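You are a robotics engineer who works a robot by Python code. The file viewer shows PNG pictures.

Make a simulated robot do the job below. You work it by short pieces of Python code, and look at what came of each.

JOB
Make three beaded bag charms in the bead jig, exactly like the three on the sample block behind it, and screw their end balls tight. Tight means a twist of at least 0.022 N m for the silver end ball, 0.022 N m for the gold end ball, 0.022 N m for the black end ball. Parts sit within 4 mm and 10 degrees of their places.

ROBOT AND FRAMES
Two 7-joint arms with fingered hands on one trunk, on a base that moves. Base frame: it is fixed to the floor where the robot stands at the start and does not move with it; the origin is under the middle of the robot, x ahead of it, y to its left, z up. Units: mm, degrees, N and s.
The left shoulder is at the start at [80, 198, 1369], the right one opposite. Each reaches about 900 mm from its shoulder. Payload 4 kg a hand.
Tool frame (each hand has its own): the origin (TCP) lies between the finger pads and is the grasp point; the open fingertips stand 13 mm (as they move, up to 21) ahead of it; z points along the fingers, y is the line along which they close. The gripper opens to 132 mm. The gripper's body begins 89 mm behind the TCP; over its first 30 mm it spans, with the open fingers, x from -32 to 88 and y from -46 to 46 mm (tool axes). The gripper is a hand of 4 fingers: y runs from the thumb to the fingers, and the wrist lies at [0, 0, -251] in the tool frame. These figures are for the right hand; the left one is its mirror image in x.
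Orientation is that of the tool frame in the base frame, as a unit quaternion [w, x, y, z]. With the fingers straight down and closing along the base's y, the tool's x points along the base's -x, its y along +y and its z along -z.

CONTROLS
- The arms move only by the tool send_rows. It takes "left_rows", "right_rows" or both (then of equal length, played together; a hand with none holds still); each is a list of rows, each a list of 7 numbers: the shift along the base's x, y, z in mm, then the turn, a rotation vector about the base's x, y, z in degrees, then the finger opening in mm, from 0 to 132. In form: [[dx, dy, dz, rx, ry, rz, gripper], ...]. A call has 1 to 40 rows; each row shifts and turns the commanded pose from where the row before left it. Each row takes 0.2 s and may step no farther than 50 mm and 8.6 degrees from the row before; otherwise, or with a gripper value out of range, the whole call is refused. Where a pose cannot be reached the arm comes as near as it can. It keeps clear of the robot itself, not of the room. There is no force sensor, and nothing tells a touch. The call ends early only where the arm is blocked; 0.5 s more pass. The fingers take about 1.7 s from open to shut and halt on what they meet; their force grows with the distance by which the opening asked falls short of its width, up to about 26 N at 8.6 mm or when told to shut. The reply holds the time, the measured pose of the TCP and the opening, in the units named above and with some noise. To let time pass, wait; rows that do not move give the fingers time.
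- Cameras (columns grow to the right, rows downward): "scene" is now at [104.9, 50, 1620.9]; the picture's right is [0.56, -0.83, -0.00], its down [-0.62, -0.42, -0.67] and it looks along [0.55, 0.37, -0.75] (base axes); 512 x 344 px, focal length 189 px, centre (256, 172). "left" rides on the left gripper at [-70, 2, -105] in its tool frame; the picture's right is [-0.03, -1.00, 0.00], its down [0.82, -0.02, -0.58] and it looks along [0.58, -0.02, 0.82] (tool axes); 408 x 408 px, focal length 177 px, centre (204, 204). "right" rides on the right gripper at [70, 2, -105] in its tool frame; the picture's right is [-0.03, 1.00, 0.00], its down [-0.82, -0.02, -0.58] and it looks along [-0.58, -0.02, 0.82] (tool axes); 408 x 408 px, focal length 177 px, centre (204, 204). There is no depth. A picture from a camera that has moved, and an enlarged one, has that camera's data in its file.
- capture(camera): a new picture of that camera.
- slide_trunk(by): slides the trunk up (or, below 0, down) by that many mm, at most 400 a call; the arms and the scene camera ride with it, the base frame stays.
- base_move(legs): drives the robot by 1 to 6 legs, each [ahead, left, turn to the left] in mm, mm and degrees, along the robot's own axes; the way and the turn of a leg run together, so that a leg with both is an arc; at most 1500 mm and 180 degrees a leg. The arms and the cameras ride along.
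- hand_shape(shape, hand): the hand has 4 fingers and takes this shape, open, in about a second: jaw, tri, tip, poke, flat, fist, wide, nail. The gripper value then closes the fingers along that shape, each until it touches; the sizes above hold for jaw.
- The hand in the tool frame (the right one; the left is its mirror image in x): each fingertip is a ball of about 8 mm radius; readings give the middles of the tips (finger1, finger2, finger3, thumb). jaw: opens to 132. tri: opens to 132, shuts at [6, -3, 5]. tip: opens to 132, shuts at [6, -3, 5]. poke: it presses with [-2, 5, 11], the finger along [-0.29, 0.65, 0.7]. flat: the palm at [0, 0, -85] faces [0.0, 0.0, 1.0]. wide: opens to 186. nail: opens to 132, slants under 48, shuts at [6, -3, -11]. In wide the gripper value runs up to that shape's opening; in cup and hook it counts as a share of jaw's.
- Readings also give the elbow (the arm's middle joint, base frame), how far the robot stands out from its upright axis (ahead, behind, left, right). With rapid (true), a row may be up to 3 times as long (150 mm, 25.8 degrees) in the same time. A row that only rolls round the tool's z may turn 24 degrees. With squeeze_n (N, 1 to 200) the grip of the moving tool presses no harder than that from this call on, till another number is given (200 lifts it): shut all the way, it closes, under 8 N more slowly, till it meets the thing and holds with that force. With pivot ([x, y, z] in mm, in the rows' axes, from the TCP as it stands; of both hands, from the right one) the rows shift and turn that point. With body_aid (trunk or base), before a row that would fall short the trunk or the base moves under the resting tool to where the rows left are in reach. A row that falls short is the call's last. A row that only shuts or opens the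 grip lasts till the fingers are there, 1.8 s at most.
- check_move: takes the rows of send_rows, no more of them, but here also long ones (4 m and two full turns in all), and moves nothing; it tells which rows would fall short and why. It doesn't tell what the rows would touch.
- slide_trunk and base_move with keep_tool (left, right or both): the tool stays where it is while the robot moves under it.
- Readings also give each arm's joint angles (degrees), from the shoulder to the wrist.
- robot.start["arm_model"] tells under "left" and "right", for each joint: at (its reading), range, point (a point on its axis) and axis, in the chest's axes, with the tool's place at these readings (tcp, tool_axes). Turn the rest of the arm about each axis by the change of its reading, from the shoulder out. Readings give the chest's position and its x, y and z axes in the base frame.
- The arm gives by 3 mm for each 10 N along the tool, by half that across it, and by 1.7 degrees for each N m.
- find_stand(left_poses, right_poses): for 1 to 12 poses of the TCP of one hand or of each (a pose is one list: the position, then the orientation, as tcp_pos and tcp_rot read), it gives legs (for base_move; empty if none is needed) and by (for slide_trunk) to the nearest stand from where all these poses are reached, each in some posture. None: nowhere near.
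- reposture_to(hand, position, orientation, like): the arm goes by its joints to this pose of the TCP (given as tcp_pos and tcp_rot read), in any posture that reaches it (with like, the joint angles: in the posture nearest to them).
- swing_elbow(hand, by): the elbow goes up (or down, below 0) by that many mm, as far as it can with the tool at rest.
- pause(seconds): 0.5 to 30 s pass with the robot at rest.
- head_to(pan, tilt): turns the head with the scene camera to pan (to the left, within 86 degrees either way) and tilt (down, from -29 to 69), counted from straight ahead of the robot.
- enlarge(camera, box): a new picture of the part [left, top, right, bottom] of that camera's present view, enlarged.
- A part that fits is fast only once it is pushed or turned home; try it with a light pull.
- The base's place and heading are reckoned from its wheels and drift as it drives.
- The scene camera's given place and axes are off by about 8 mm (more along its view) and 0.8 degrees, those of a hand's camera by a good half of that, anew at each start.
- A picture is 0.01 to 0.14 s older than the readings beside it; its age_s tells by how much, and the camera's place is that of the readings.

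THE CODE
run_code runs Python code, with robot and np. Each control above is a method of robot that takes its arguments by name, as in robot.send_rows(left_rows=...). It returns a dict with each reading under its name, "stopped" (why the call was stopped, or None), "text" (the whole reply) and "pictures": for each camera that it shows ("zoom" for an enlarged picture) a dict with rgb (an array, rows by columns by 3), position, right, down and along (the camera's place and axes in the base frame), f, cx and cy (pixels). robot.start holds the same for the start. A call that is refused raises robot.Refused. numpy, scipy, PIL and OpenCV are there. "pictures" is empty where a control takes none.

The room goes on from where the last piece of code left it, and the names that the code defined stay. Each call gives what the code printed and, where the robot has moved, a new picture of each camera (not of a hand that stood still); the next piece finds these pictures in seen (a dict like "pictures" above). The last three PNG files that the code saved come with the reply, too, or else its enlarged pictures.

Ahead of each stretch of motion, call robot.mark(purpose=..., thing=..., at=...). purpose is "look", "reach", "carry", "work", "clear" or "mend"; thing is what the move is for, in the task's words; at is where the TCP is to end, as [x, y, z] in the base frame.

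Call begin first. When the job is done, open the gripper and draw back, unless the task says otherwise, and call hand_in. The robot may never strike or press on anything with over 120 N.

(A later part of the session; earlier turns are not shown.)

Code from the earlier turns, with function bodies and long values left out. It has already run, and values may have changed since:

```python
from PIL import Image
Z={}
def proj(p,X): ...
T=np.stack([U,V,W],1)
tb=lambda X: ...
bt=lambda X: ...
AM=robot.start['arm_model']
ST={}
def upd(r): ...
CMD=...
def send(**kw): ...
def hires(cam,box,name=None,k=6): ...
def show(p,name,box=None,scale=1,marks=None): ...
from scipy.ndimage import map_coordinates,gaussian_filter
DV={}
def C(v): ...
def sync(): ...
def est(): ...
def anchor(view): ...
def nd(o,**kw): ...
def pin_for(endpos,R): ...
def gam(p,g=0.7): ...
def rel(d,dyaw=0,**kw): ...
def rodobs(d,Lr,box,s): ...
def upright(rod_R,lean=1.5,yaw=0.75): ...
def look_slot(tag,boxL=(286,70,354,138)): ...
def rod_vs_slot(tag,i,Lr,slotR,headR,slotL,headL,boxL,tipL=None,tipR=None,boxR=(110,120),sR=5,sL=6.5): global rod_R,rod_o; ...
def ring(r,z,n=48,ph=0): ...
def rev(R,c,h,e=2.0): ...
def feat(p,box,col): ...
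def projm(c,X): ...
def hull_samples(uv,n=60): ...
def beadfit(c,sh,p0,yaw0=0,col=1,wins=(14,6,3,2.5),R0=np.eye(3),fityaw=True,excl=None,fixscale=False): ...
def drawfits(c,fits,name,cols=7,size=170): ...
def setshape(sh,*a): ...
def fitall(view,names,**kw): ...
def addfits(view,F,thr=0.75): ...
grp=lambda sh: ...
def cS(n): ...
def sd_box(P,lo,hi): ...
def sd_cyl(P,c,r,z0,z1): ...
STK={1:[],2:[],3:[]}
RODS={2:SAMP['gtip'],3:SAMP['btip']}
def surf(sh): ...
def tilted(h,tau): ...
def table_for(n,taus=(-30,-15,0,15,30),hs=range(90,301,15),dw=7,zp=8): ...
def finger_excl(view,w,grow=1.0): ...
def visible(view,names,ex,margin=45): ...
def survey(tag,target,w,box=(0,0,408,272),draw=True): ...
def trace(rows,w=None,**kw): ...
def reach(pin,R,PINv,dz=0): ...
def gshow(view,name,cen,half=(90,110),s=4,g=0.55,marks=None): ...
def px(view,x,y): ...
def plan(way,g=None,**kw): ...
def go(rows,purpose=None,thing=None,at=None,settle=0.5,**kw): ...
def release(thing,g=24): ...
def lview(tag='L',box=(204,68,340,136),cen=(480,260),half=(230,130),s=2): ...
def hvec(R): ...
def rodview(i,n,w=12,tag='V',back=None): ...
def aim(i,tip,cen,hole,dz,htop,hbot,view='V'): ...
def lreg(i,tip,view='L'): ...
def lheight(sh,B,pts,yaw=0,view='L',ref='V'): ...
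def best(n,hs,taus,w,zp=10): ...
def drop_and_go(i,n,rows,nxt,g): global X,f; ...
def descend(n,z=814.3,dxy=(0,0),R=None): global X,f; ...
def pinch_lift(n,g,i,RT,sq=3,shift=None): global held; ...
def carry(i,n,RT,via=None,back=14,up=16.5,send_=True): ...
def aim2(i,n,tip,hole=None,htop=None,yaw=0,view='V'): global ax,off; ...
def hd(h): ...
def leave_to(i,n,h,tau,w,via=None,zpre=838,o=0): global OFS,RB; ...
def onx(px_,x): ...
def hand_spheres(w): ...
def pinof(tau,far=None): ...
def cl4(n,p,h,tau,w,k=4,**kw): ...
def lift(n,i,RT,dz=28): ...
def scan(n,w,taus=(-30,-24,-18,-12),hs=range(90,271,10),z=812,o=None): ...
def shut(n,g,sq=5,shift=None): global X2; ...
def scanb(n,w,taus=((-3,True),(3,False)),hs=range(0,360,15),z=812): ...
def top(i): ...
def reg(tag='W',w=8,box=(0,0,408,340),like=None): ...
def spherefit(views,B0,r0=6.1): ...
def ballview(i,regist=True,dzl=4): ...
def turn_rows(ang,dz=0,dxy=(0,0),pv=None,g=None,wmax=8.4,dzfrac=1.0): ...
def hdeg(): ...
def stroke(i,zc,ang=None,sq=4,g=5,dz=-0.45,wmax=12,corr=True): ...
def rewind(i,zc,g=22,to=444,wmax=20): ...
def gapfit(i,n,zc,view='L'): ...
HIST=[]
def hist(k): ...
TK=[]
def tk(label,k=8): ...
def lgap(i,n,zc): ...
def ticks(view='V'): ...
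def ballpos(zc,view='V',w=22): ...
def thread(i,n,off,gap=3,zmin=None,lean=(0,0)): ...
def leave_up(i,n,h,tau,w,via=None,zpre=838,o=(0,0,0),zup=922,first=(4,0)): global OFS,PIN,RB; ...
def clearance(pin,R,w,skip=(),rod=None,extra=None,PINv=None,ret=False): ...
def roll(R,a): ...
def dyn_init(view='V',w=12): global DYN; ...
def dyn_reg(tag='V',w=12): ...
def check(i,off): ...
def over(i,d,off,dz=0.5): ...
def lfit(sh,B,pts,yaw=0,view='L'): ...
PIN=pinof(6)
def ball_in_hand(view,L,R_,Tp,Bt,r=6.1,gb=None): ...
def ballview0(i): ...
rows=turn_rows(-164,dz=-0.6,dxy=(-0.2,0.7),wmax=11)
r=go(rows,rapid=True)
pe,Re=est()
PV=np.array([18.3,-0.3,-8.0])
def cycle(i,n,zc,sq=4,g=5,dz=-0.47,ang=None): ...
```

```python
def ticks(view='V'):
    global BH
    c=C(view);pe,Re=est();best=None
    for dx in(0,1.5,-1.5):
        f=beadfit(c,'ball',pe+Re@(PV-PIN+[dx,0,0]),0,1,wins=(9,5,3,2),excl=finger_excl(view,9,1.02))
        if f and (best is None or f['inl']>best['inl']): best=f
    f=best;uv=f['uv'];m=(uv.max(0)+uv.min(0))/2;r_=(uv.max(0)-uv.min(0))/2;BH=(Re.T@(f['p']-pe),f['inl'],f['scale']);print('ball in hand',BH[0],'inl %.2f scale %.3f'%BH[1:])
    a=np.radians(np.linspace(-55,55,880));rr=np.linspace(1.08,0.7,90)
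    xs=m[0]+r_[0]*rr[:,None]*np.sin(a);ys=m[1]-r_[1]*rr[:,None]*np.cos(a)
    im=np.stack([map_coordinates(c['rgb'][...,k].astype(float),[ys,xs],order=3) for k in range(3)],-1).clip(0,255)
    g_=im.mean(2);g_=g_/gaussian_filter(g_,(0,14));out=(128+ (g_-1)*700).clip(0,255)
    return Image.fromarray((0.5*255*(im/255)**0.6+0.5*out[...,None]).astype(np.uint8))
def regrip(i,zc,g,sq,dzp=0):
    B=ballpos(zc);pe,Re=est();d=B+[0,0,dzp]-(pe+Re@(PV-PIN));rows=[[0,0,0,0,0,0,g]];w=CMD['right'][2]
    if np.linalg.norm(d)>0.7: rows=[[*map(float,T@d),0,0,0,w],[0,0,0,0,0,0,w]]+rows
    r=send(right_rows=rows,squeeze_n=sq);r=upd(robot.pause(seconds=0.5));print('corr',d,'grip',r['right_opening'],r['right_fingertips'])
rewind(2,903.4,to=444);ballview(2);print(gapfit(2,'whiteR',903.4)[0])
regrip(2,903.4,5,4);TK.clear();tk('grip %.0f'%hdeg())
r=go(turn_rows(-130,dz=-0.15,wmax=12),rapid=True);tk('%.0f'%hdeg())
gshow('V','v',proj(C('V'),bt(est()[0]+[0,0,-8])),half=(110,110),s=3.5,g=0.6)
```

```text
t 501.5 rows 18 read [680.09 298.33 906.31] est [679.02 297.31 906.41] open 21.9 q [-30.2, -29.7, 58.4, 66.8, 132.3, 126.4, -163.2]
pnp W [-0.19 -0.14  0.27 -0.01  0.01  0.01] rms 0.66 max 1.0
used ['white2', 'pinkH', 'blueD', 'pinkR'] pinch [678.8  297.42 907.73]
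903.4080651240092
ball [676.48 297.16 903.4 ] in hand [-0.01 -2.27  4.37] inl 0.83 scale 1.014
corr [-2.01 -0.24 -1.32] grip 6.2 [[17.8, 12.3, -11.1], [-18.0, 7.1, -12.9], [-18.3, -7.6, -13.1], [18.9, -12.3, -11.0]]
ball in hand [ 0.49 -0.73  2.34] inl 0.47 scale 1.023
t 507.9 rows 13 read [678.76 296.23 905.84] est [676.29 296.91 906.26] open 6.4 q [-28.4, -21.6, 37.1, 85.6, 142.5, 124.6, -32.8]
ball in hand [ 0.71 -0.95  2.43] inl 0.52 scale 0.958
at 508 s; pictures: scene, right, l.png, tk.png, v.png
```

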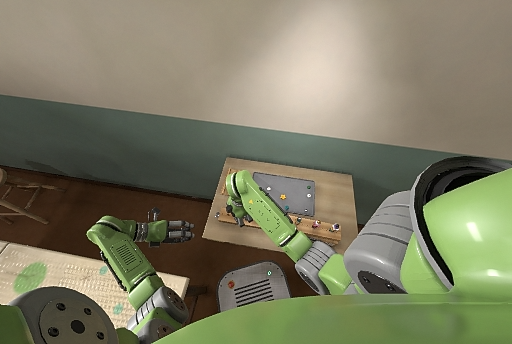

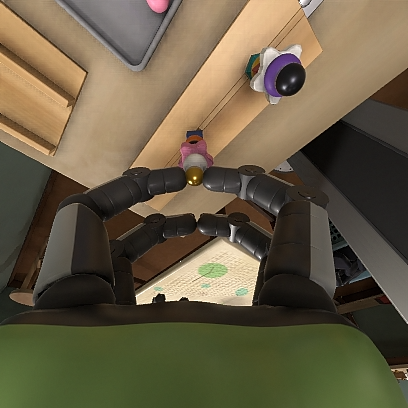

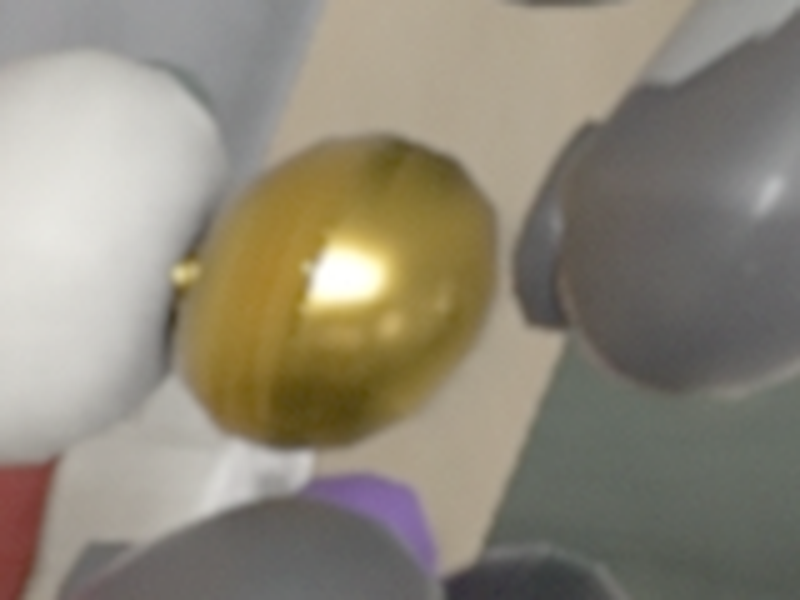

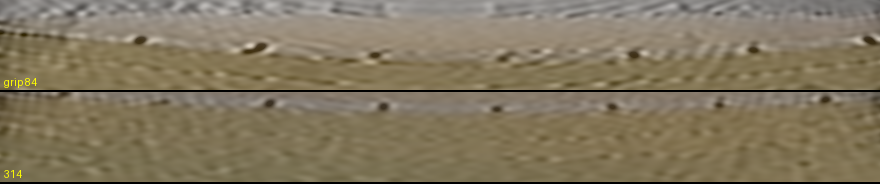

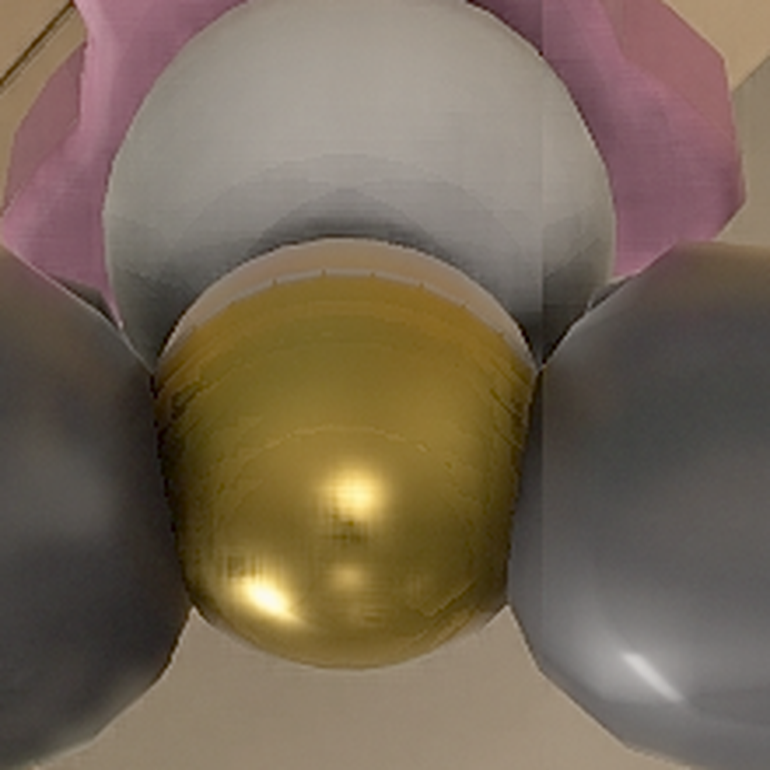

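```python
r=go(turn_rows(-37.5,dxy=(1.3,0.2),dz=-0.05,wmax=12),rapid=True);tk('%.0f'%hdeg())
r=go(turn_rows(-37.5,dz=-0.05,wmax=12),rapid=True);tk('%.0f'%hdeg())
gshow('V','v',proj(C('V'),bt(est()[0]+[0,0,-8])),half=(110,110),s=3.5,g=0.6)
```

```text
t 509.8 rows 5 read [679.73 298.09 904.09] est [677.47 297.28 906.21] open 6.4 q [-28.9, -19.8, 32.2, 89.8, 142.7, 120.8, 7.1]
ball in hand [ 2.04 -1.48  3.04] inl 0.52 scale 0.985
t 512.0 rows 5 read [678.69 299.08 904.4 ] est [677.49 297.48 906.16] open 4.7 q [-29.8, -18.3, 28.5, 92.7, 139.9, 119.2, 45.6]
ball in hand [1.58 0.66 2.95] inl 0.37 scale 0.994
at 512 s; pictures: scene, right, tk.png, v.png
```

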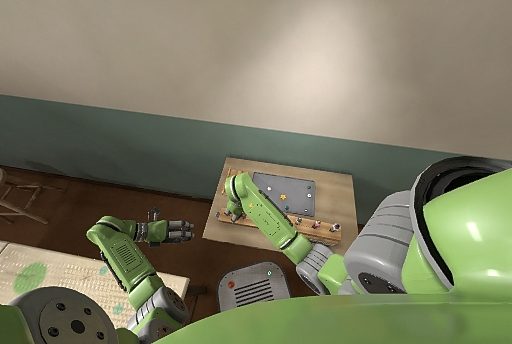

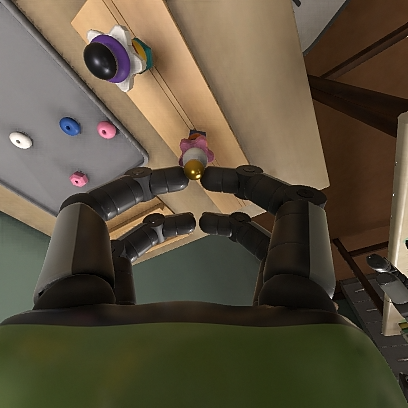

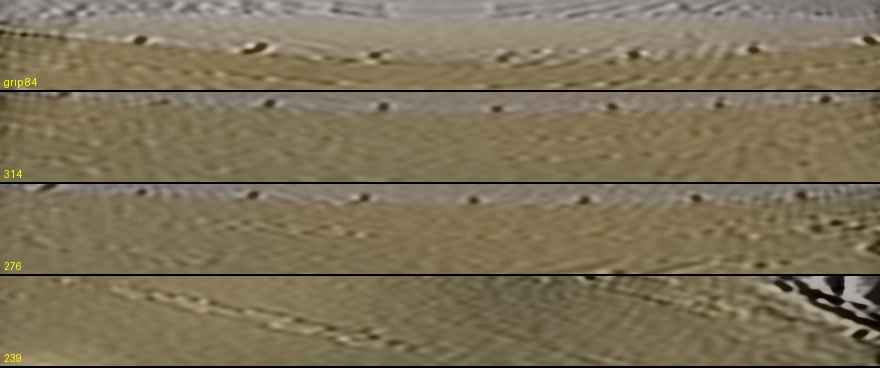

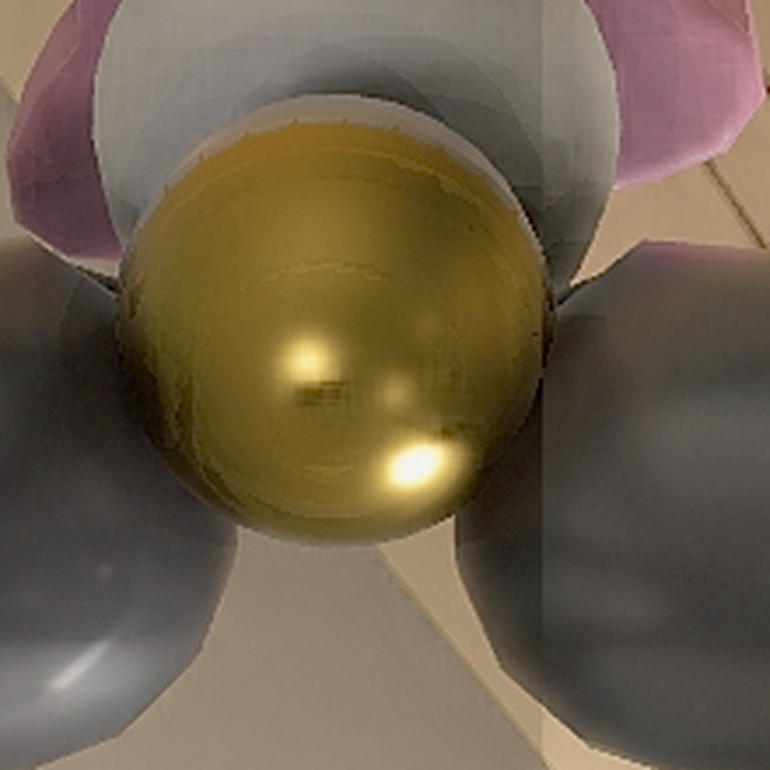

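```python
r=send(right_rows=[[0,0,0,0,0,0,22]]);r=upd(robot.pause(seconds=0.5))
ballview(2);B=ballpos(903.1);print(gapfit(2,'whiteR',903.1)[0])
```

```text
pnp W [ 0.91 -1.02 -2.77  0.04 -0.01 -0.04] rms 1.04 max 1.9
used ['white2', 'pinkH', 'blueD', 'pinkR'] pinch [676.26 295.69 904.31]
ball [675.61 297.63 903.1 ] in hand [-1.19  1.56  1.35] inl 0.87 scale 1.012
903.1440800415149
at 514 s; pictures: scene, right, v.png, l.png
```

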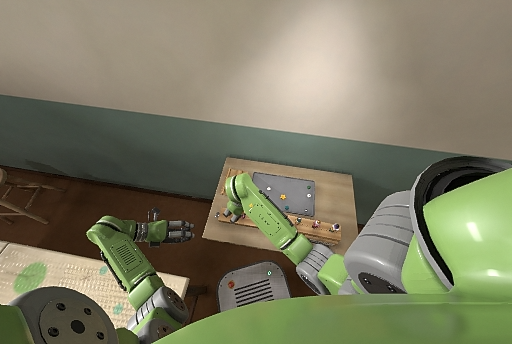

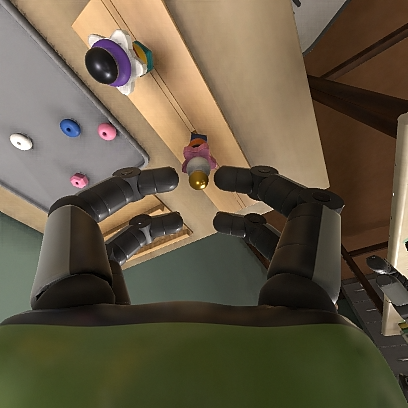

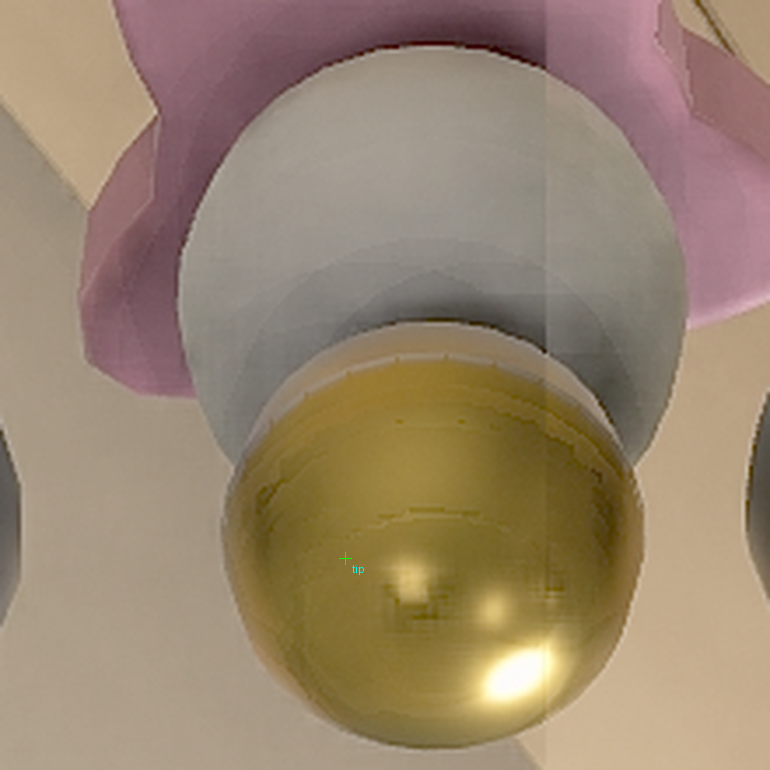

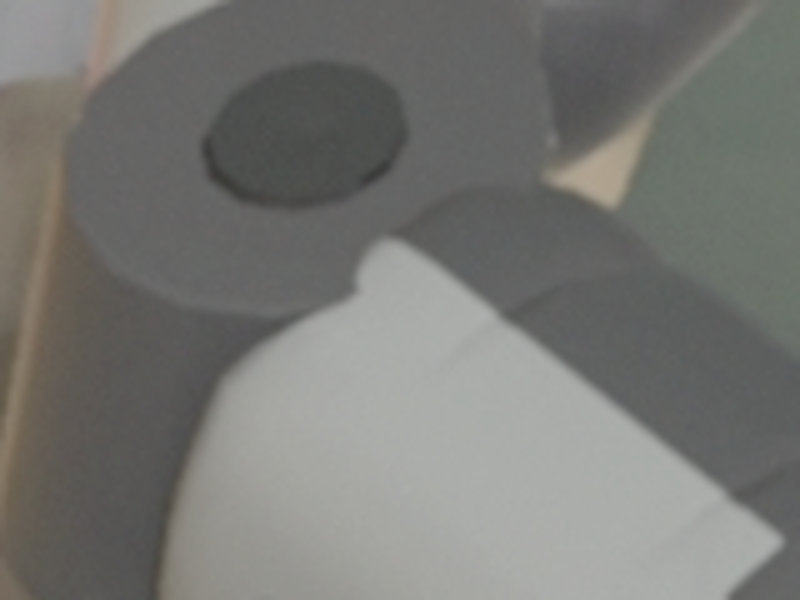

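```python
bh=ball_in_hand('V',(222,535),(645,535),(436,322),(432,749),r=6.3);print(bh)
pe,Re=est();want=np.array([0.3,-0.3,2.6]);d=Re@(bh-want);print(d);w=CMD['right'][2]
r=go([[*map(float,T@d),0,0,0,w]])
hires('right',[136,136,272,272],'V');anchor('V');gshow('V','v',proj(C('V'),bt(est()[0]+[0,0,-4])),half=(130,90),s=3,g=0.6)
c=C('V');pe,Re=est();f=beadfit(c,'ball',pe+Re@want,0,1,wins=(12,6,3,2),excl=finger_excl('V',22));print(Re.T@(f['p']-pe),f['inl'],f['scale'])
```

```text
[ 0.32  1.69 -1.39]
[-1.95  0.63  3.96]
t 515.0 rows 1 read [677.62 297.02 907.4 ] est [674.31 296.32 908.27] open 22.0 q [-30.1, -18.6, 28.9, 93.1, 139.5, 120.0, 45.4]
[0.48 0.   2.71] 0.8166666666666667 0.9854631357196273
at 515 s; pictures: scene, right, v.png
```

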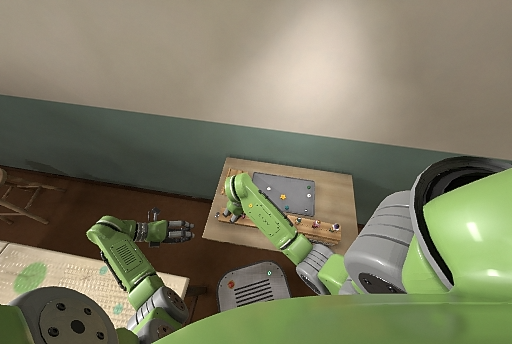

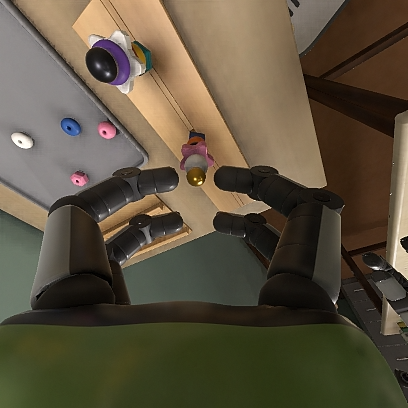

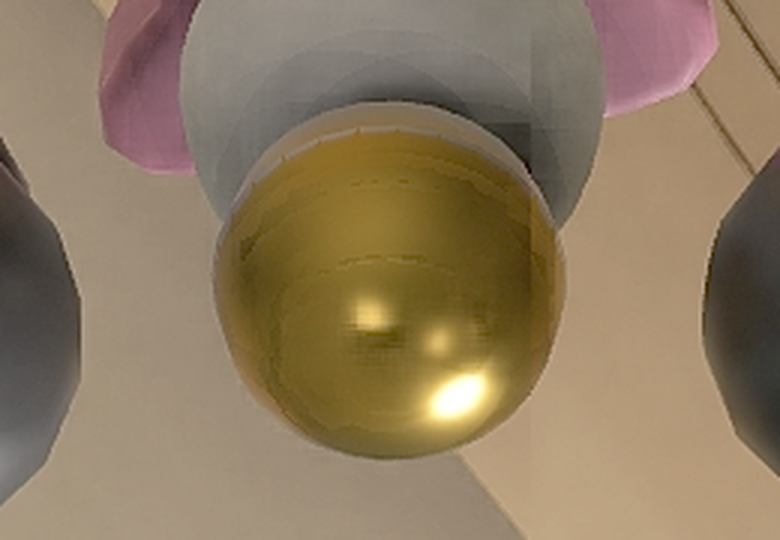

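```python
r=send(right_rows=[[0,0,-1.3,0,0,0,22],[0,0,0,0,0,0,22],[0,0,0,0,0,0,0]],squeeze_n=16);r=upd(robot.pause(seconds=0.5));print(r['right_opening'],r['right_fingertips'])
PV=np.array([18.2,-0.3,-8.0]);TK.clear();tk('16N %.0f'%hdeg());gshow('V','v',proj(C('V'),bt(est()[0]+[0,0,-8])),half=(110,110),s=3.5,g=0.6)
```

```text
3.3 [[17.9, 9.8, -10.8], [-18.6, 5.7, -11.3], [-17.9, -6.0, -12.0], [17.7, -12.1, -11.5]]
ball in hand [-0.41 -1.19  2.64] inl 0.48 scale 1.021
at 517 s; pictures: scene, right, tk.png, v.png
```

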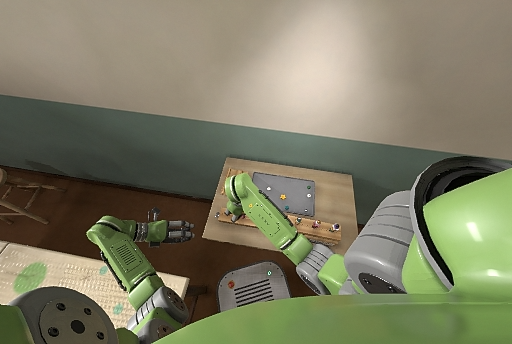

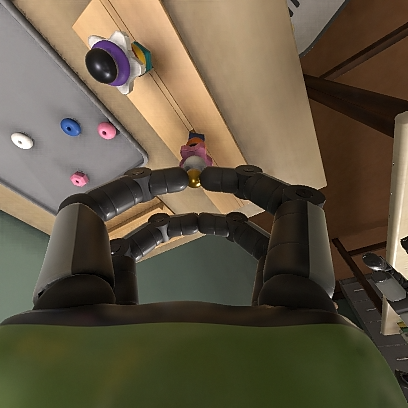

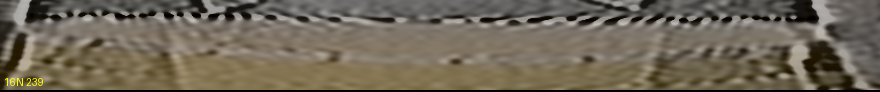

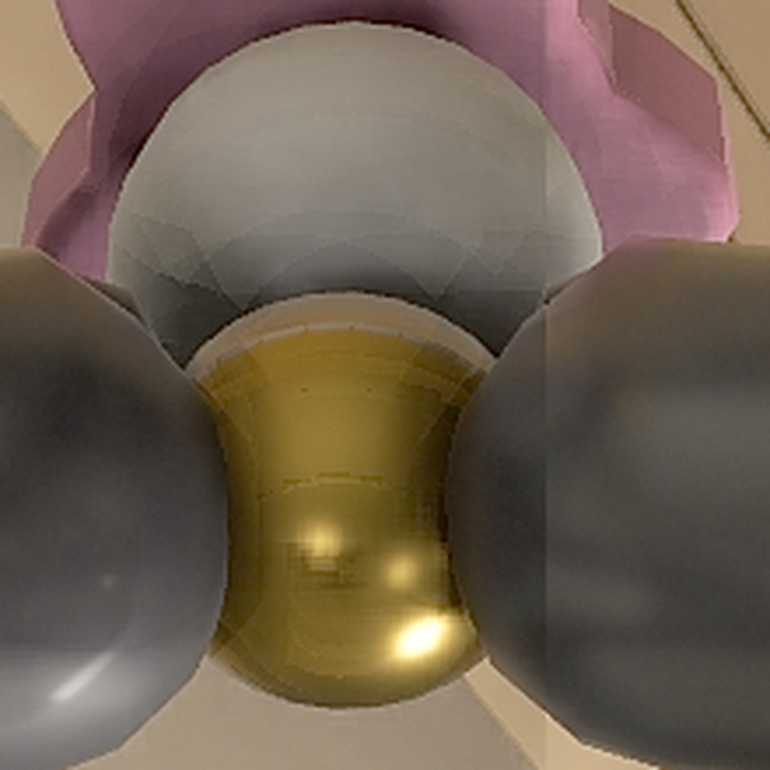

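```python
import inspect
robot.mark(purpose='work',thing='gold end ball',at=[float(x) for x in CMD['right'][0]])
go(turn_rows(-6,wmax=8));tk('-6')
go(turn_rows(-6,wmax=8));tk('-12')
```

```text
t 518.5 rows 2 read [677.93 298.97 907.84] est [674.32 296.36 906.97] open 2.8 q [-30.2, -18.1, 28.4, 93.1, 138.7, 120.3, 51.2]
ball in hand [-1.53 -1.42  2.81] inl 0.50 scale 0.925
t 519.8 rows 2 read [675.84 298.58 907.88] est [674.33 296.39 906.97] open 2.7 q [-30.4, -17.8, 27.9, 93.3, 137.7, 120.7, 57.2]
ball in hand [-0.77 -1.27  2.46] inl 0.48 scale 1.022
at 520 s; pictures: scene, right, tk.png
```

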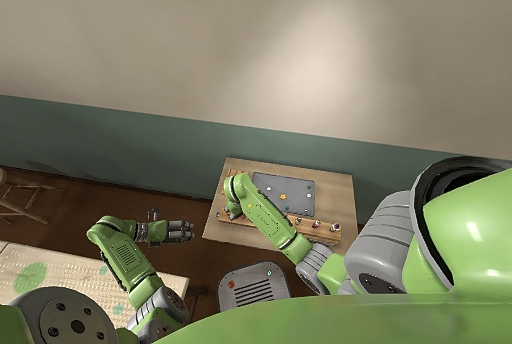

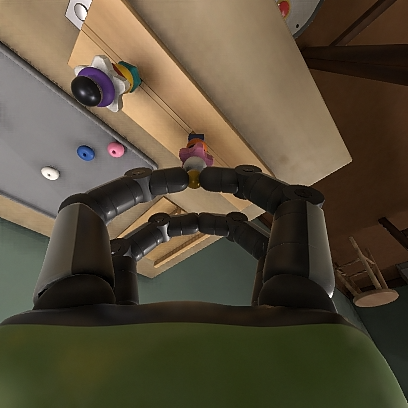

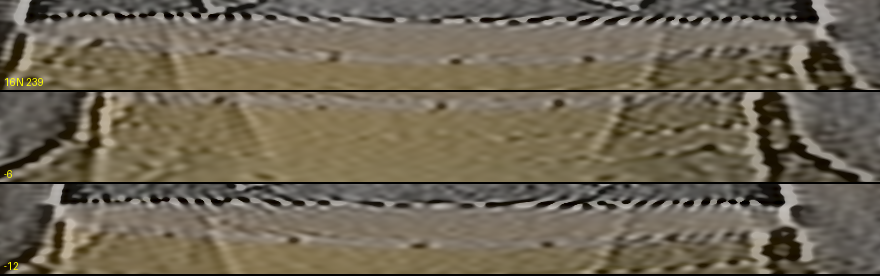

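```python
go(turn_rows(-6,wmax=8));tk('-18')
gshow('V','v',proj(C('V'),bt(est()[0]+[0,0,-8])),half=(110,110),s=3.5,g=0.5)
```

```text
t 521.1 rows 2 read [678.88 298.97 907.33] est [674.34 296.42 906.97] open 2.8 q [-30.4, -17.6, 27.4, 93.7, 137.2, 120.6, 63.0]
ball in hand [-1.26 -1.29  2.96] inl 0.52 scale 1.029
at 521 s; pictures: scene, right, tk.png, v.png
```

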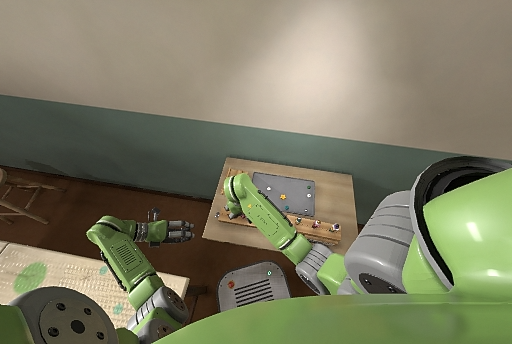

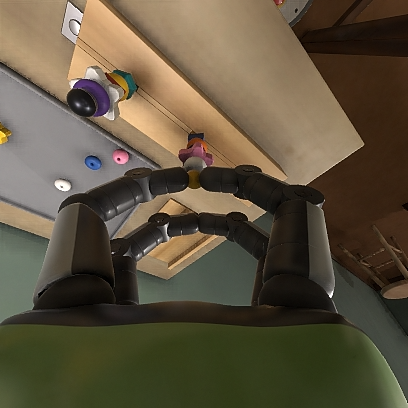

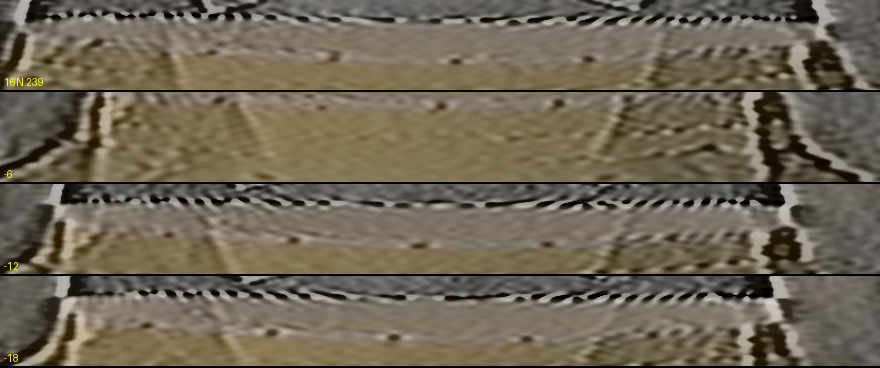

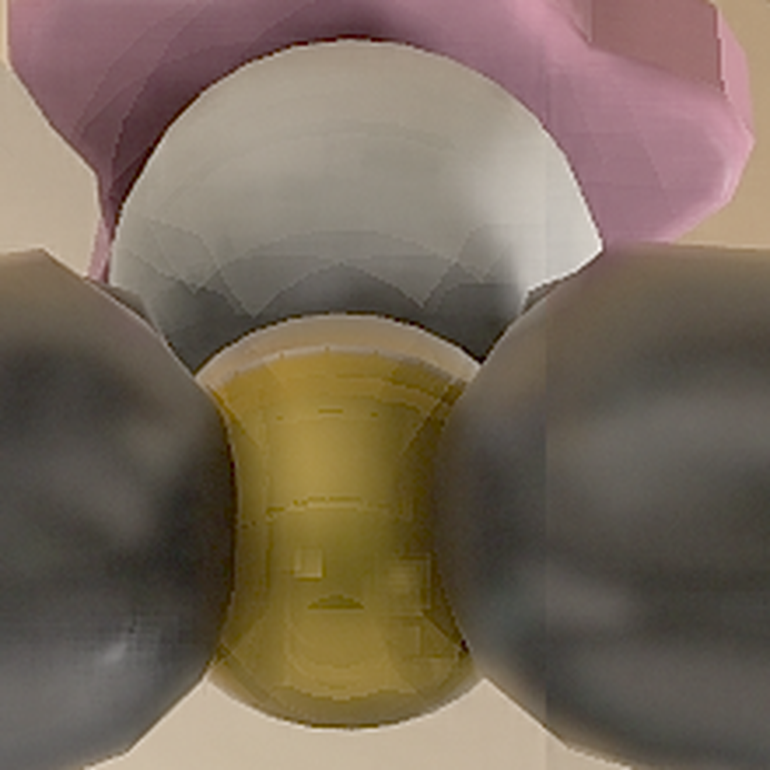

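```python
pe,Re=est()
robot.mark(purpose='clear',thing='gold end ball',at=[float(x) for x in CMD['right'][0]+[0,0,30]])
r=send(right_rows=[[0,0,0,0,0,0,24]],squeeze_n=4);print(r['right_opening'])
rows=[[0,0,z_,0,0,0,24] for z_ in (5,11,11,5)]
r=go(rows)
STK[2].append('gold')
lview(box=(204,68,408,204),cen=(480,400),half=(400,380),s=1.2)
sync();print(est(),ST.keys())
print(r['text'])
```

```text
22.4
t 524.3 rows 4 read [677.06 297.36 938.2 ] est [674.34 296.42 938.97] open 23.5 q [-30.3, -19.2, 32.0, 95.7, 132.4, 128.4, 58.1]
(array([678.18, 296.77, 938.17]), array([[-0.75, -0.66,  0.08],
       [-0.65,  0.75,  0.07],
       [-0.11, -0.  , -0.99]])) dict_keys(['stopped', 'clock', 'left_tcp_pos', 'left_tcp_rot', 'left_opening', 'left_shape', 'left_fingertips', 'left_joint angles', 'left_elbow', 'right_tcp_pos', 'right_tcp_rot', 'right_opening', 'right_shape', 'right_fingertips', 'right_joint angles', 'right_elbow', 'trunk travel left (down, up)', 'robot x, y, heading', 'stands out', 'chest position', 'chest axes', 'head pan, tilt', 'right hand out of reach, approached as far as the arm can', "right joints allow a turn about the tool's z of", 'taken', "left joints allow a turn about the tool's z of", 'left hand out of reach, approached as far as the arm can'])
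clock: 524.3
left_tcp_pos: [332.1, 661.2, 912.3]
left_tcp_rot: [0.156, -0.338, 0.842, -0.391]
left_opening: 19.1
left_shape: jaw
left_fingertips: [[-18.6, 18.2, 5.3], [17.7, 17.8, 5.4], [17.7, -18.1, 5.6], [-17.5, -18.5, 5.0]]
left_joint angles: [33.4, -20.0, 33.6, 75.3, 152.7, 159.4, 172.9]
left_elbow: [151.9, 500.8, 1116.2]
right_tcp_pos: [519.3, 551.8, 929.2]
right_tcp_rot: [0.046, -0.526, 0.849, 0.028]
right_opening: 23.5
right_shape: nail
right_fingertips: [[18.1, 19.7, -10.6], [-18.1, 20.0, -11.1], [-17.9, -19.8, -10.7], [18.3, -20.7, -11.0]]
right_joint angles: [-30.3, -19.2, 32.0, 95.7, 132.4, 128.4, 58.1]
right_elbow: [443.0, 234.5, 1117.7]
trunk travel left (down, up): [-841.0, -1.0]
robot x, y, heading: [244.1, 285.3, 47.6]
stands out: [437.0, 275.0, 439.0, 300.0]
chest position: [241.5, 290.7, 1431.8]
chest axes: [[0.6715, 0.741, -0.0011], [-0.741, 0.6715, -0.0005], [0.0004, 0.0012, 1.0]]
head pan, tilt: [-15.0, 59.9]
at 524 s; pictures: scene, right, l.png
```

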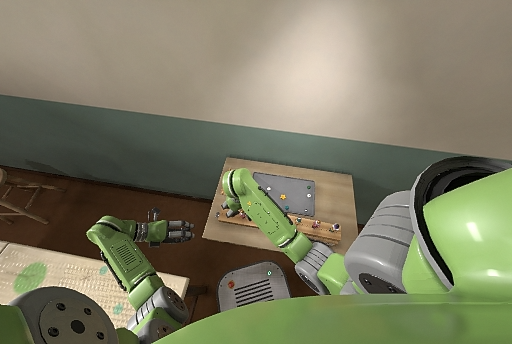

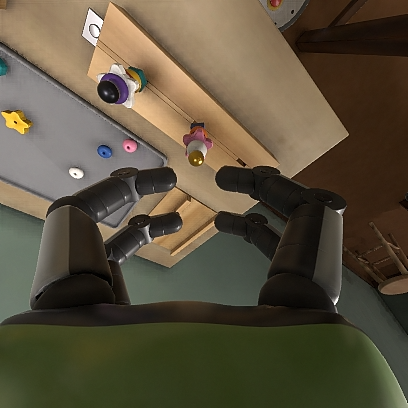

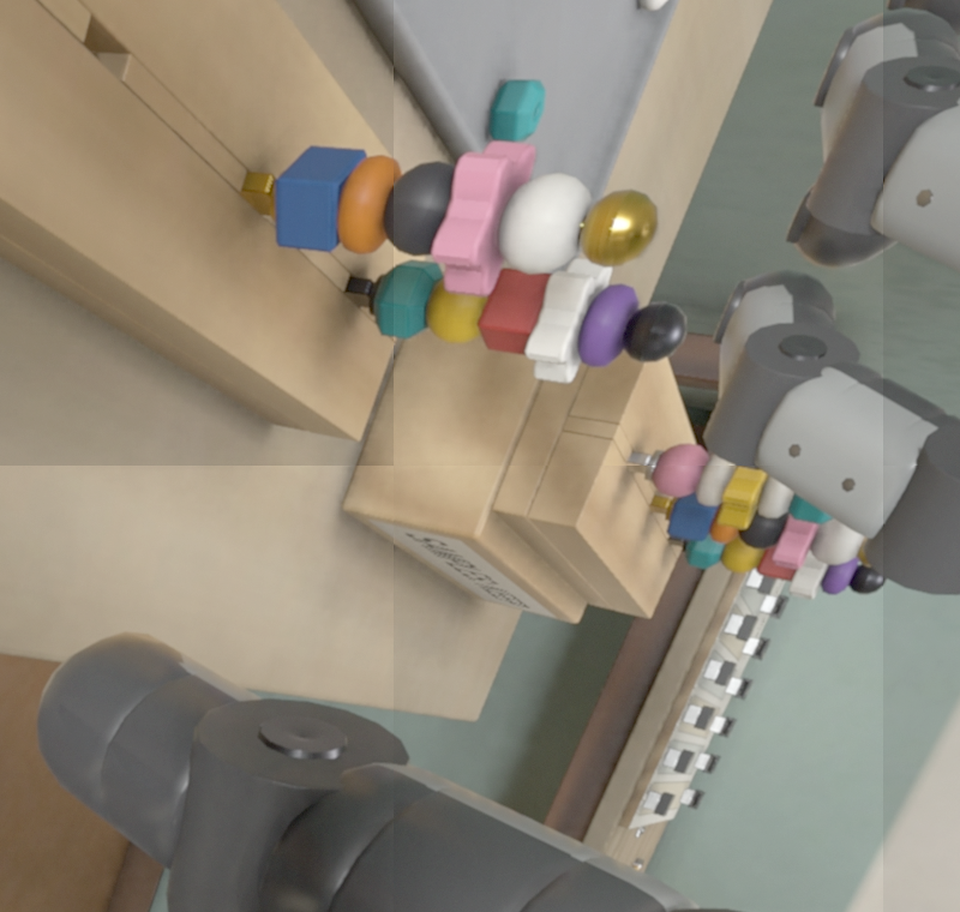

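```python
p=hires('scene',[0,86,384,344],'SF',k=4);print(p['rgb'].shape,p['position'],tb(p['position']))
c=C('SF');mk={'rod':proj(c,bt([780,480,0])),'T1':proj(c,bt([565,463,800])),'T2':proj(c,bt([1015,463,800])),'leg':proj(c,bt([363,565,0])),'st':proj(c,bt([430,470,730]))}
q=dict(p,rgb=(255*(p['rgb']/255.)**0.55).astype(np.uint8));show(q,'sf',marks=mk,scale=0.95)
p=hires('left',[0,0,408,408],'LF',k=3);q=dict(p,rgb=(255*(p['rgb']/255.)**0.55).astype(np.uint8));DV['LF']=DV['LU'].copy();show(q,'lf',scale=0.85,marks={'rod':proj(C('LF'),bt([780,480,0]))})
print(robot.start['text'][:3000])
```

```text
(1032, 1536, 3) [ 323.1  352.8 1666.5] [ 433.87  201.54 1666.5 ]
clock: 0.0
left_tcp_pos: [293.3, 440.9, 1011.1]
left_tcp_rot: [0.0, 0.0, 1.0, 0.0]
left_opening: 131.8
left_shape: jaw
left_fingertips: [[-17.4, 74.0, 4.5], [18.1, 73.9, 4.9], [17.8, -73.6, 5.6], [-17.4, -74.1, 5.8]]
left_joint angles: [49.0, -41.0, 86.7, 72.4, 105.9, 163.9, 146.9]
left_elbow: [105.8, 221.9, 1153.1]
right_tcp_pos: [630.9, 78.1, 1093.1]
right_tcp_rot: [0.0, 0.0, 1.0, 0.0]
right_opening: 131.8
right_shape: jaw
right_fingertips: [[17.8, 73.9, 5.7], [-17.8, 73.3, 4.4], [-18.3, -75.1, 5.2], [18.6, -73.7, 5.1]]
right_joint angles: [-26.6, 57.3, 20.6, 31.3, 125.8, 140.4, 62.4]
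right_elbow: [359.8, -57.2, 1276.5]
trunk travel left (down, up): [-779.0, 61.0]
robot x, y, heading: [0.8, 1.8, -0.0]
stands out: [688.0, 275.0, 525.0, 287.0]
chest position: [3.1, 2.6, 1368.2]
chest axes: [[1.0, 0.0, -0.0023], [0.0, 1.0, -0.0013], [0.0023, 0.0013, 1.0]]
head pan, tilt: [33.9, 48.0]
at 524 s; pictures: sf.png, lf.png
```

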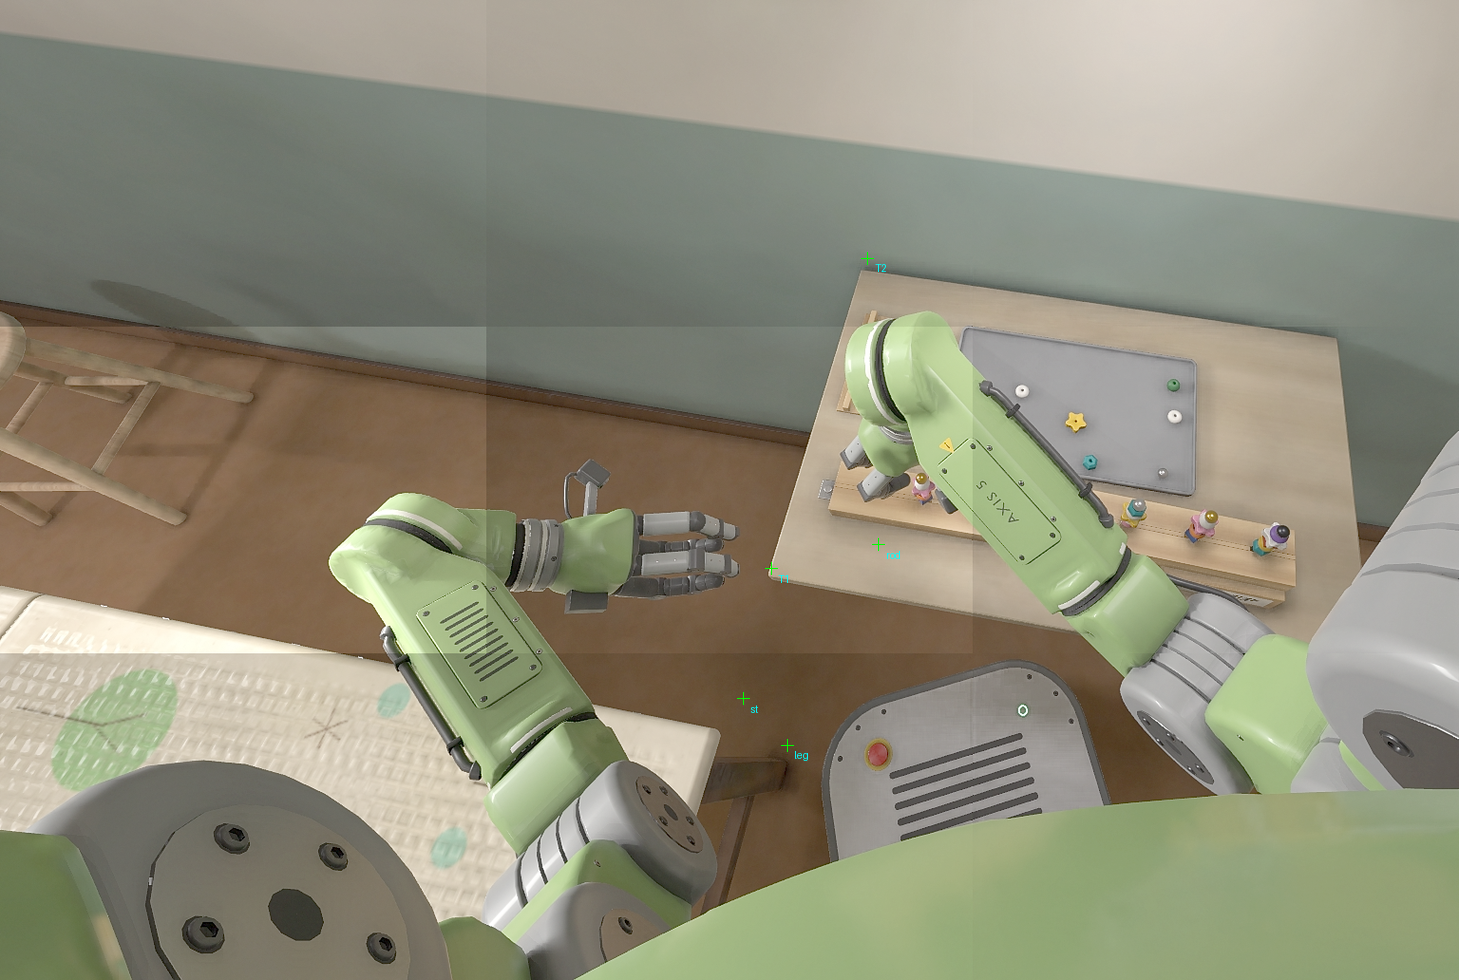

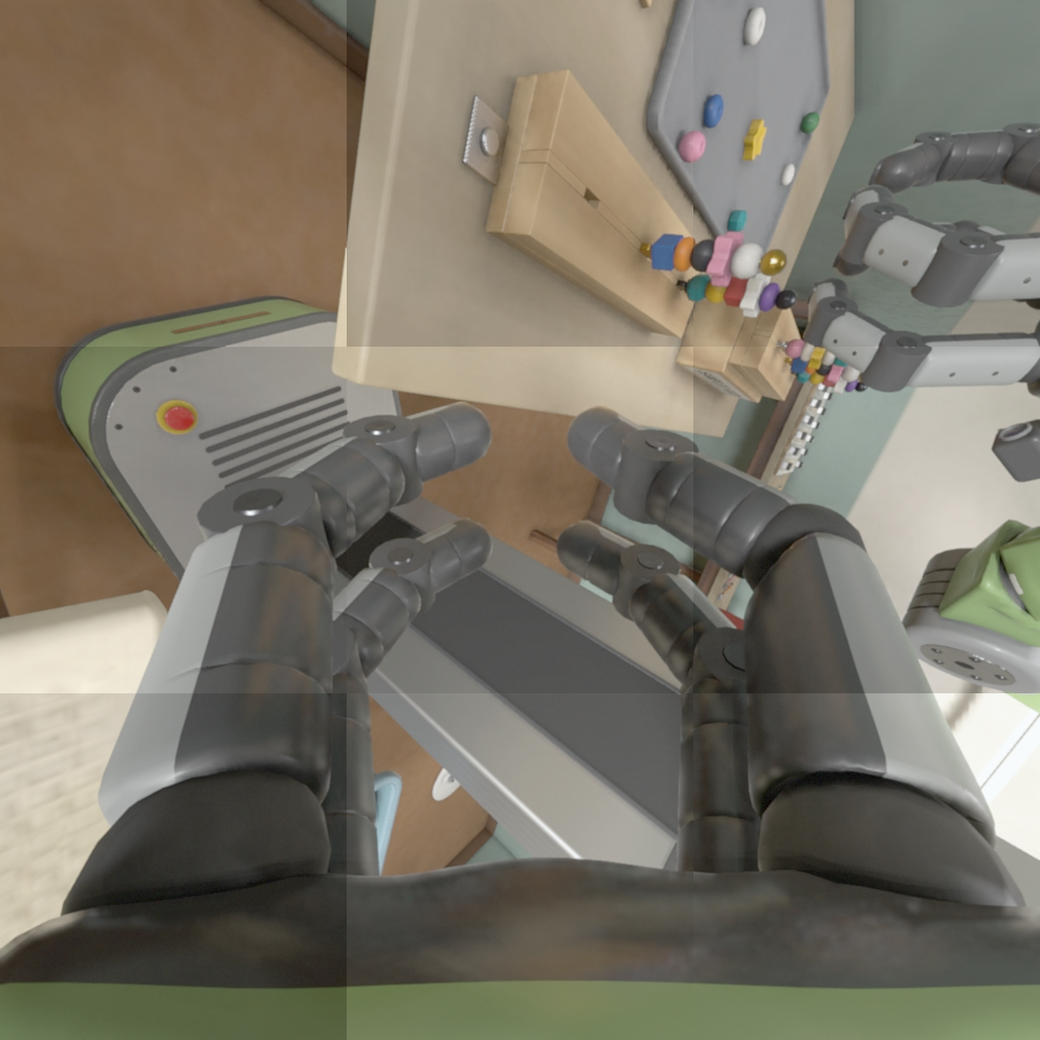

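```python
for k,p in Z.items():
    try:
        c=C(k);uv=proj(c,bt([780,480,0]));H,W=p['rgb'].shape[:2]
        ins=(0<uv[0]<W and 0<uv[1]<H and (bt([780,480,0])-c['position'])@c['along']>0)
        print(k,p['cam'],p['rgb'].shape[:2],'f',round(p['f']),np.round(tb(p['position'])),np.round(T.T@np.array(p['along']),2),'ROD %s'%np.round(uv) if ins else '')
    except Exception as e: print(k,'err',e)
print(AM['right']);print(AM['left'])
```

```text
s1 err 'cam'
s2 err 'cam'
s3 err 'cam'
s4 err 'cam'
r1 err 'cam'
r2 err 'cam'
r3 err 'cam'
r4 err 'cam'
s0 err 'cam'
l0 err 'cam'
s00 err 'cam'
r0 right (408, 408) f 177 [ 549. -142. 1196.] [ 0.53 -0.24 -0.82] ROD [325.  71.]
h1 err 'cam'
h2 err 'cam'
h3 err 'cam'
A right (1224, 2040) f 1064 [ 729.  297. 1184.] [ 0.53  0.23 -0.82] ROD [1371.  628.]
B right (1632, 2040) f 1064 [817. 308. 990.] [ 0.01  0.58 -0.82] ROD [855. 722.]
LB left (1224, 1224) f 1064 [594. 585. 903.] [-0.31 -0.8  -0.51] 
C right (1632, 2040) f 1064 [809. 292. 947.] [ 0.01  0.58 -0.82] ROD [853. 754.]
D right (816, 816) f 1064 [810. 293. 929.] [ 0.02  0.58 -0.82] 
E right (816, 816) f 1064 [810. 293. 929.] [ 0.02  0.58 -0.82] 
F right (2040, 2448) f 1064 [810. 293. 929.] [ 0.02  0.58 -0.82] ROD [1261.  755.]
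SF scene (1032, 1536) f 756 [ 434.  202. 1666.] [ 0.49  0.09 -0.87] ROD [925. 573.]
lF err 'cam'
lG err 'cam'
SG scene (688, 1024) f 756 [ 435.  202. 1560.] [ 0.49  0.09 -0.87] ROD [919. 385.]
G right (1632, 2040) f 1064 [856. 322. 950.] [ 0.02  0.58 -0.82] ROD [907. 712.]
H right (1224, 1632) f 1064 [855. 298. 925.] [ 0.01  0.58 -0.82] ROD [909. 341.]
q0 right (408, 408) f 516 [900. 326. 930.] [ 0.01  0.57 -0.82] ROD [284.  40.]
q1 right (408, 408) f 516 [900. 326. 929.] [ 0.01  0.57 -0.82] ROD [284.  40.]
q2 right (408, 408) f 657 [901. 327. 936.] [ 0.02  0.58 -0.82] 
I0 right (816, 816) f 1064 [856. 297. 928.] [ 0.02  0.58 -0.82] 
I1 right (816, 816) f 1064 [857. 297. 933.] [ 0.01  0.58 -0.82] 
I2 right (816, 816) f 1064 [856. 286. 922.] [ 0.01  0.58 -0.82] 
I3 right (816, 816) f 1064 [856. 286. 923.] [ 0.01  0.58 -0.82] 
J right (1632, 2448) f 1064 [857. 354. 945.] [ 0.01  0.58 -0.82] ROD [1317.  666.]
K right (1632, 2448) f 1064 [856. 325. 942.] [ 0.01  0.58 -0.81] ROD [1312.  703.]
L left (816, 1224) f 1064 [595. 586. 980.] [-0.31 -0.8  -0.51] 
M right (1224, 816) f 1064 [856. 328. 930.] [ 0.01  0.57 -0.82] ROD [501. 301.]
M2 right (1224, 816) f 1064 [856. 325. 956.] [ 0.01  0.58 -0.82] ROD [499. 297.]
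N right (816, 1632) f 1064 [833. 197. 971.] [ 0.36  0.07 -0.93] ROD [1150.   15.]
LN left (816, 816) f 1064 [595. 584. 903.] [-0.31 -0.8  -0.52] 
R1 right (408, 408) f 1064 [567. 292. 938.] [ 0.82  0.05 -0.56] 
L1 left (408, 408) f 1064 [594. 584. 903.] [-0.31 -0.8  -0.51] 
R2 right (408, 408) f 1064 [565. 293. 928.] [ 0.85  0.05 -0.52] 
L2 left (408, 816) f 1064 [596. 585. 980.] [-0.31 -0.8  -0.51] 
R3 right (408, 408) f 1064 [565. 293. 921.] [ 0.85  0.04 -0.52] 
L3 left (408, 408) f 1064 [594. 584. 903.] [-0.31 -0.8  -0.51] 
R4 right (408, 408) f 1064 [565. 293. 918.] [ 0.85  0.04 -0.52] 
L4 left (408, 408) f 1064 [594. 584. 903.] [-0.31 -0.8  -0.52] 
R5 right (408, 408) f 1064 [565. 293. 918.] [ 0.85  0.04 -0.52] 
L5 left (816, 816) f 1064 [597. 585. 979.] [-0.31 -0.8  -0.51] 
LN2 left (816, 816) f 1064 [594. 584. 903.] [-0.31 -0.8  -0.51] 
O right (1224, 816) f 1064 [569. 225. 922.] [ 0.84  0.02 -0.55] 
P right (1632, 2448) f 1064 [902. 356. 948.] [ 0.01  0.58 -0.82] ROD [1367.  666.]
R right (1632, 2448) f 1064 [901. 327. 936.] [ 0.02  0.58 -0.82] ROD [1379.  705.]
S right (1224, 2040) f 1064 [900. 326. 928.] [ 0.01  0.57 -0.82] ROD [964. 304.]
M3 right (1224, 816) f 1064 [898. 324. 953.] [ 0.01  0.57 -0.82] ROD [551. 300.]
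sc err 'cam'
M4 right (1224, 816) f 1064 [900. 325. 941.] [ 0.01  0.57 -0.82] ROD [555. 301.]
LN3 left (408, 816) f 1064 [594. 584. 903.] [-0.31 -0.8  -0.51] 
Rt right (408, 408) f 1064 [567. 292. 938.] [ 0.82  0.05 -0.56] 
SM scene (688, 1024) f 1134 [ 433.  201. 1564.] [ 0.49  0.09 -0.87] ROD [175. 533.]
T right (816, 1632) f 1064 [565. 293. 918.] [ 0.85  0.04 -0.52] 
LT left (816, 816) f 1064 [594. 584. 903.] [-0.31 -0.8  -0.51] 
LU left (1224, 1224) f 1064 [595. 585. 979.] [-0.31 -0.8  -0.51] 
U right (1224, 2040) f 1064 [ 563.  293. 1036.] [ 0.85  0.04 -0.52] 
V right (816, 816) f 1064 [630. 260. 994.] [ 0.51  0.42 -0.75] 
V2 right (1632, 2448) f 1064 [759.  59. 953.] [ 0.09 -0.01 -1.  ] ROD [1694.  765.]
V3 right (816, 816) f 1064 [828. 274. 975.] [ 0.24 -0.12 -0.96] 
V4 right (816, 816) f 1064 [759.  60. 979.] [ 0.09 -0.01 -1.  ] 
V5 right (1632, 2448) f 1064 [ 671.  231. 1052.] [ 0.08 -0.02 -1.  ] ROD [1487.  817.]
V5g right (1632, 2448) f 1064 [ 671.  231. 1052.] [ 0.08 -0.02 -1.  ] ROD [1487.  818.]
L5g left (816, 816) f 1064 [596. 583. 980.] [-0.31 -0.8  -0.51] 
V6 right (816, 816) f 1064 [ 661.  232. 1053.] [ 0.08 -0.02 -1.  ] ROD [670. 420.]
L6 left (408, 408) f 1064 [596. 583. 980.] [-0.31 -0.8  -0.51] 
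V7 right (816, 816) f 1064 [ 644.  349. 1006.] [ 0.21 -0.31 -0.93] 
L7 left (408, 816) f 1064 [596. 584. 980.] [-0.31 -0.8  -0.51] 
G0 right (816, 816) f 1064 [862.  12. 904.] [ 0.66 -0.01 -0.76] 
G1 right (816, 816) f 1064 [862.  13. 933.] [ 0.65 -0.01 -0.76] 
Ng right (816, 1632) f 1064 [833. 197. 971.] [ 0.36  0.07 -0.93] ROD [1152.    9.]
W right (2040, 2448) f 1064 [645. 246. 990.] [ 0.35  0.56 -0.75] ROD [1229.  705.]
LF left (1224, 1224) f 532 [595. 586. 980.] [-0.31 -0.8  -0.51] 
{'at': [-26.6, 57.34, 20.55, 31.33, 125.76, 140.39, 62.38], 'range': [[-107.0, 107.0], [-66.0, 124.0], [-26.0, 95.0], [2.0, 147.0], [-164.0, 164.0], [-164.0, 164.0], [-172.0, 172.0]], 'point': [[76.6, -199.5, 100.1], [76.9, -199.4, 0.1], [203.5, -135.9, -90.2], [357.1, -59.0, -89.7], [450.1, -12.4, -91.3], [625.2, 75.2, -22.5], [625.4, 75.3, -92.5]], 'axis': [[0.0023, 0.0013, -1.0], [0.4477, -0.8942, -0.0002], [0.4477, -0.8942, -0.0002], [0.4477, -0.8942, -0.0002], [0.8436, 0.4223, 0.3317], [0.4037, 0.7682, -0.4969], [0.0039, 0.0023, -1.0]], 'slides': [False, False, False, False, False, False, False], 'tcp': [626.1, 75.7, -273.8], 'tool_axes': [[-1.0, 0.0004, -0.0039], [0.0004, 1.0, 0.0022], [0.0039, 0.0023, -1.0]]}
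{'at': [48.96, -40.96, 86.66, 72.43, 105.88, 163.87, 146.88], 'range': [[-107.0, 107.0], [-66.0, 124.0], [-26.0, 95.0], [2.0, 147.0], [-164.0, 164.0], [-164.0, 164.0], [-172.0, 172.0]], 'point': [[76.6, 195.6, 100.6], [76.9, 195.7, 0.6], [4.9, 112.8, -126.5], [100.5, 222.6, -217.7], [168.2, 300.3, -203.1], [288.1, 438.2, -104.9], [288.3, 438.4, -174.9]], 'axis': [[-0.0023, -0.0013, 1.0], [0.7543, -0.6565, 0.0009], [0.7543, -0.6565, 0.0009], [0.7543, -0.6565, 0.0009], [-0.5779, -0.6646, -0.4736], [-0.7272, -0.474, 0.4964], [-0.0039, -0.0019, 1.0]], 'slides': [False, False, False, False, False, False, False], 'tcp': [289.0, 438.7, -356.2], 'tool_axes': [[-1.0, 0.0, -0.0039], [0.0, 1.0, 0.0019], [0.0039, 0.0019, -1.0]]}
at 524 s; pictures: none, as the robot has not moved
```

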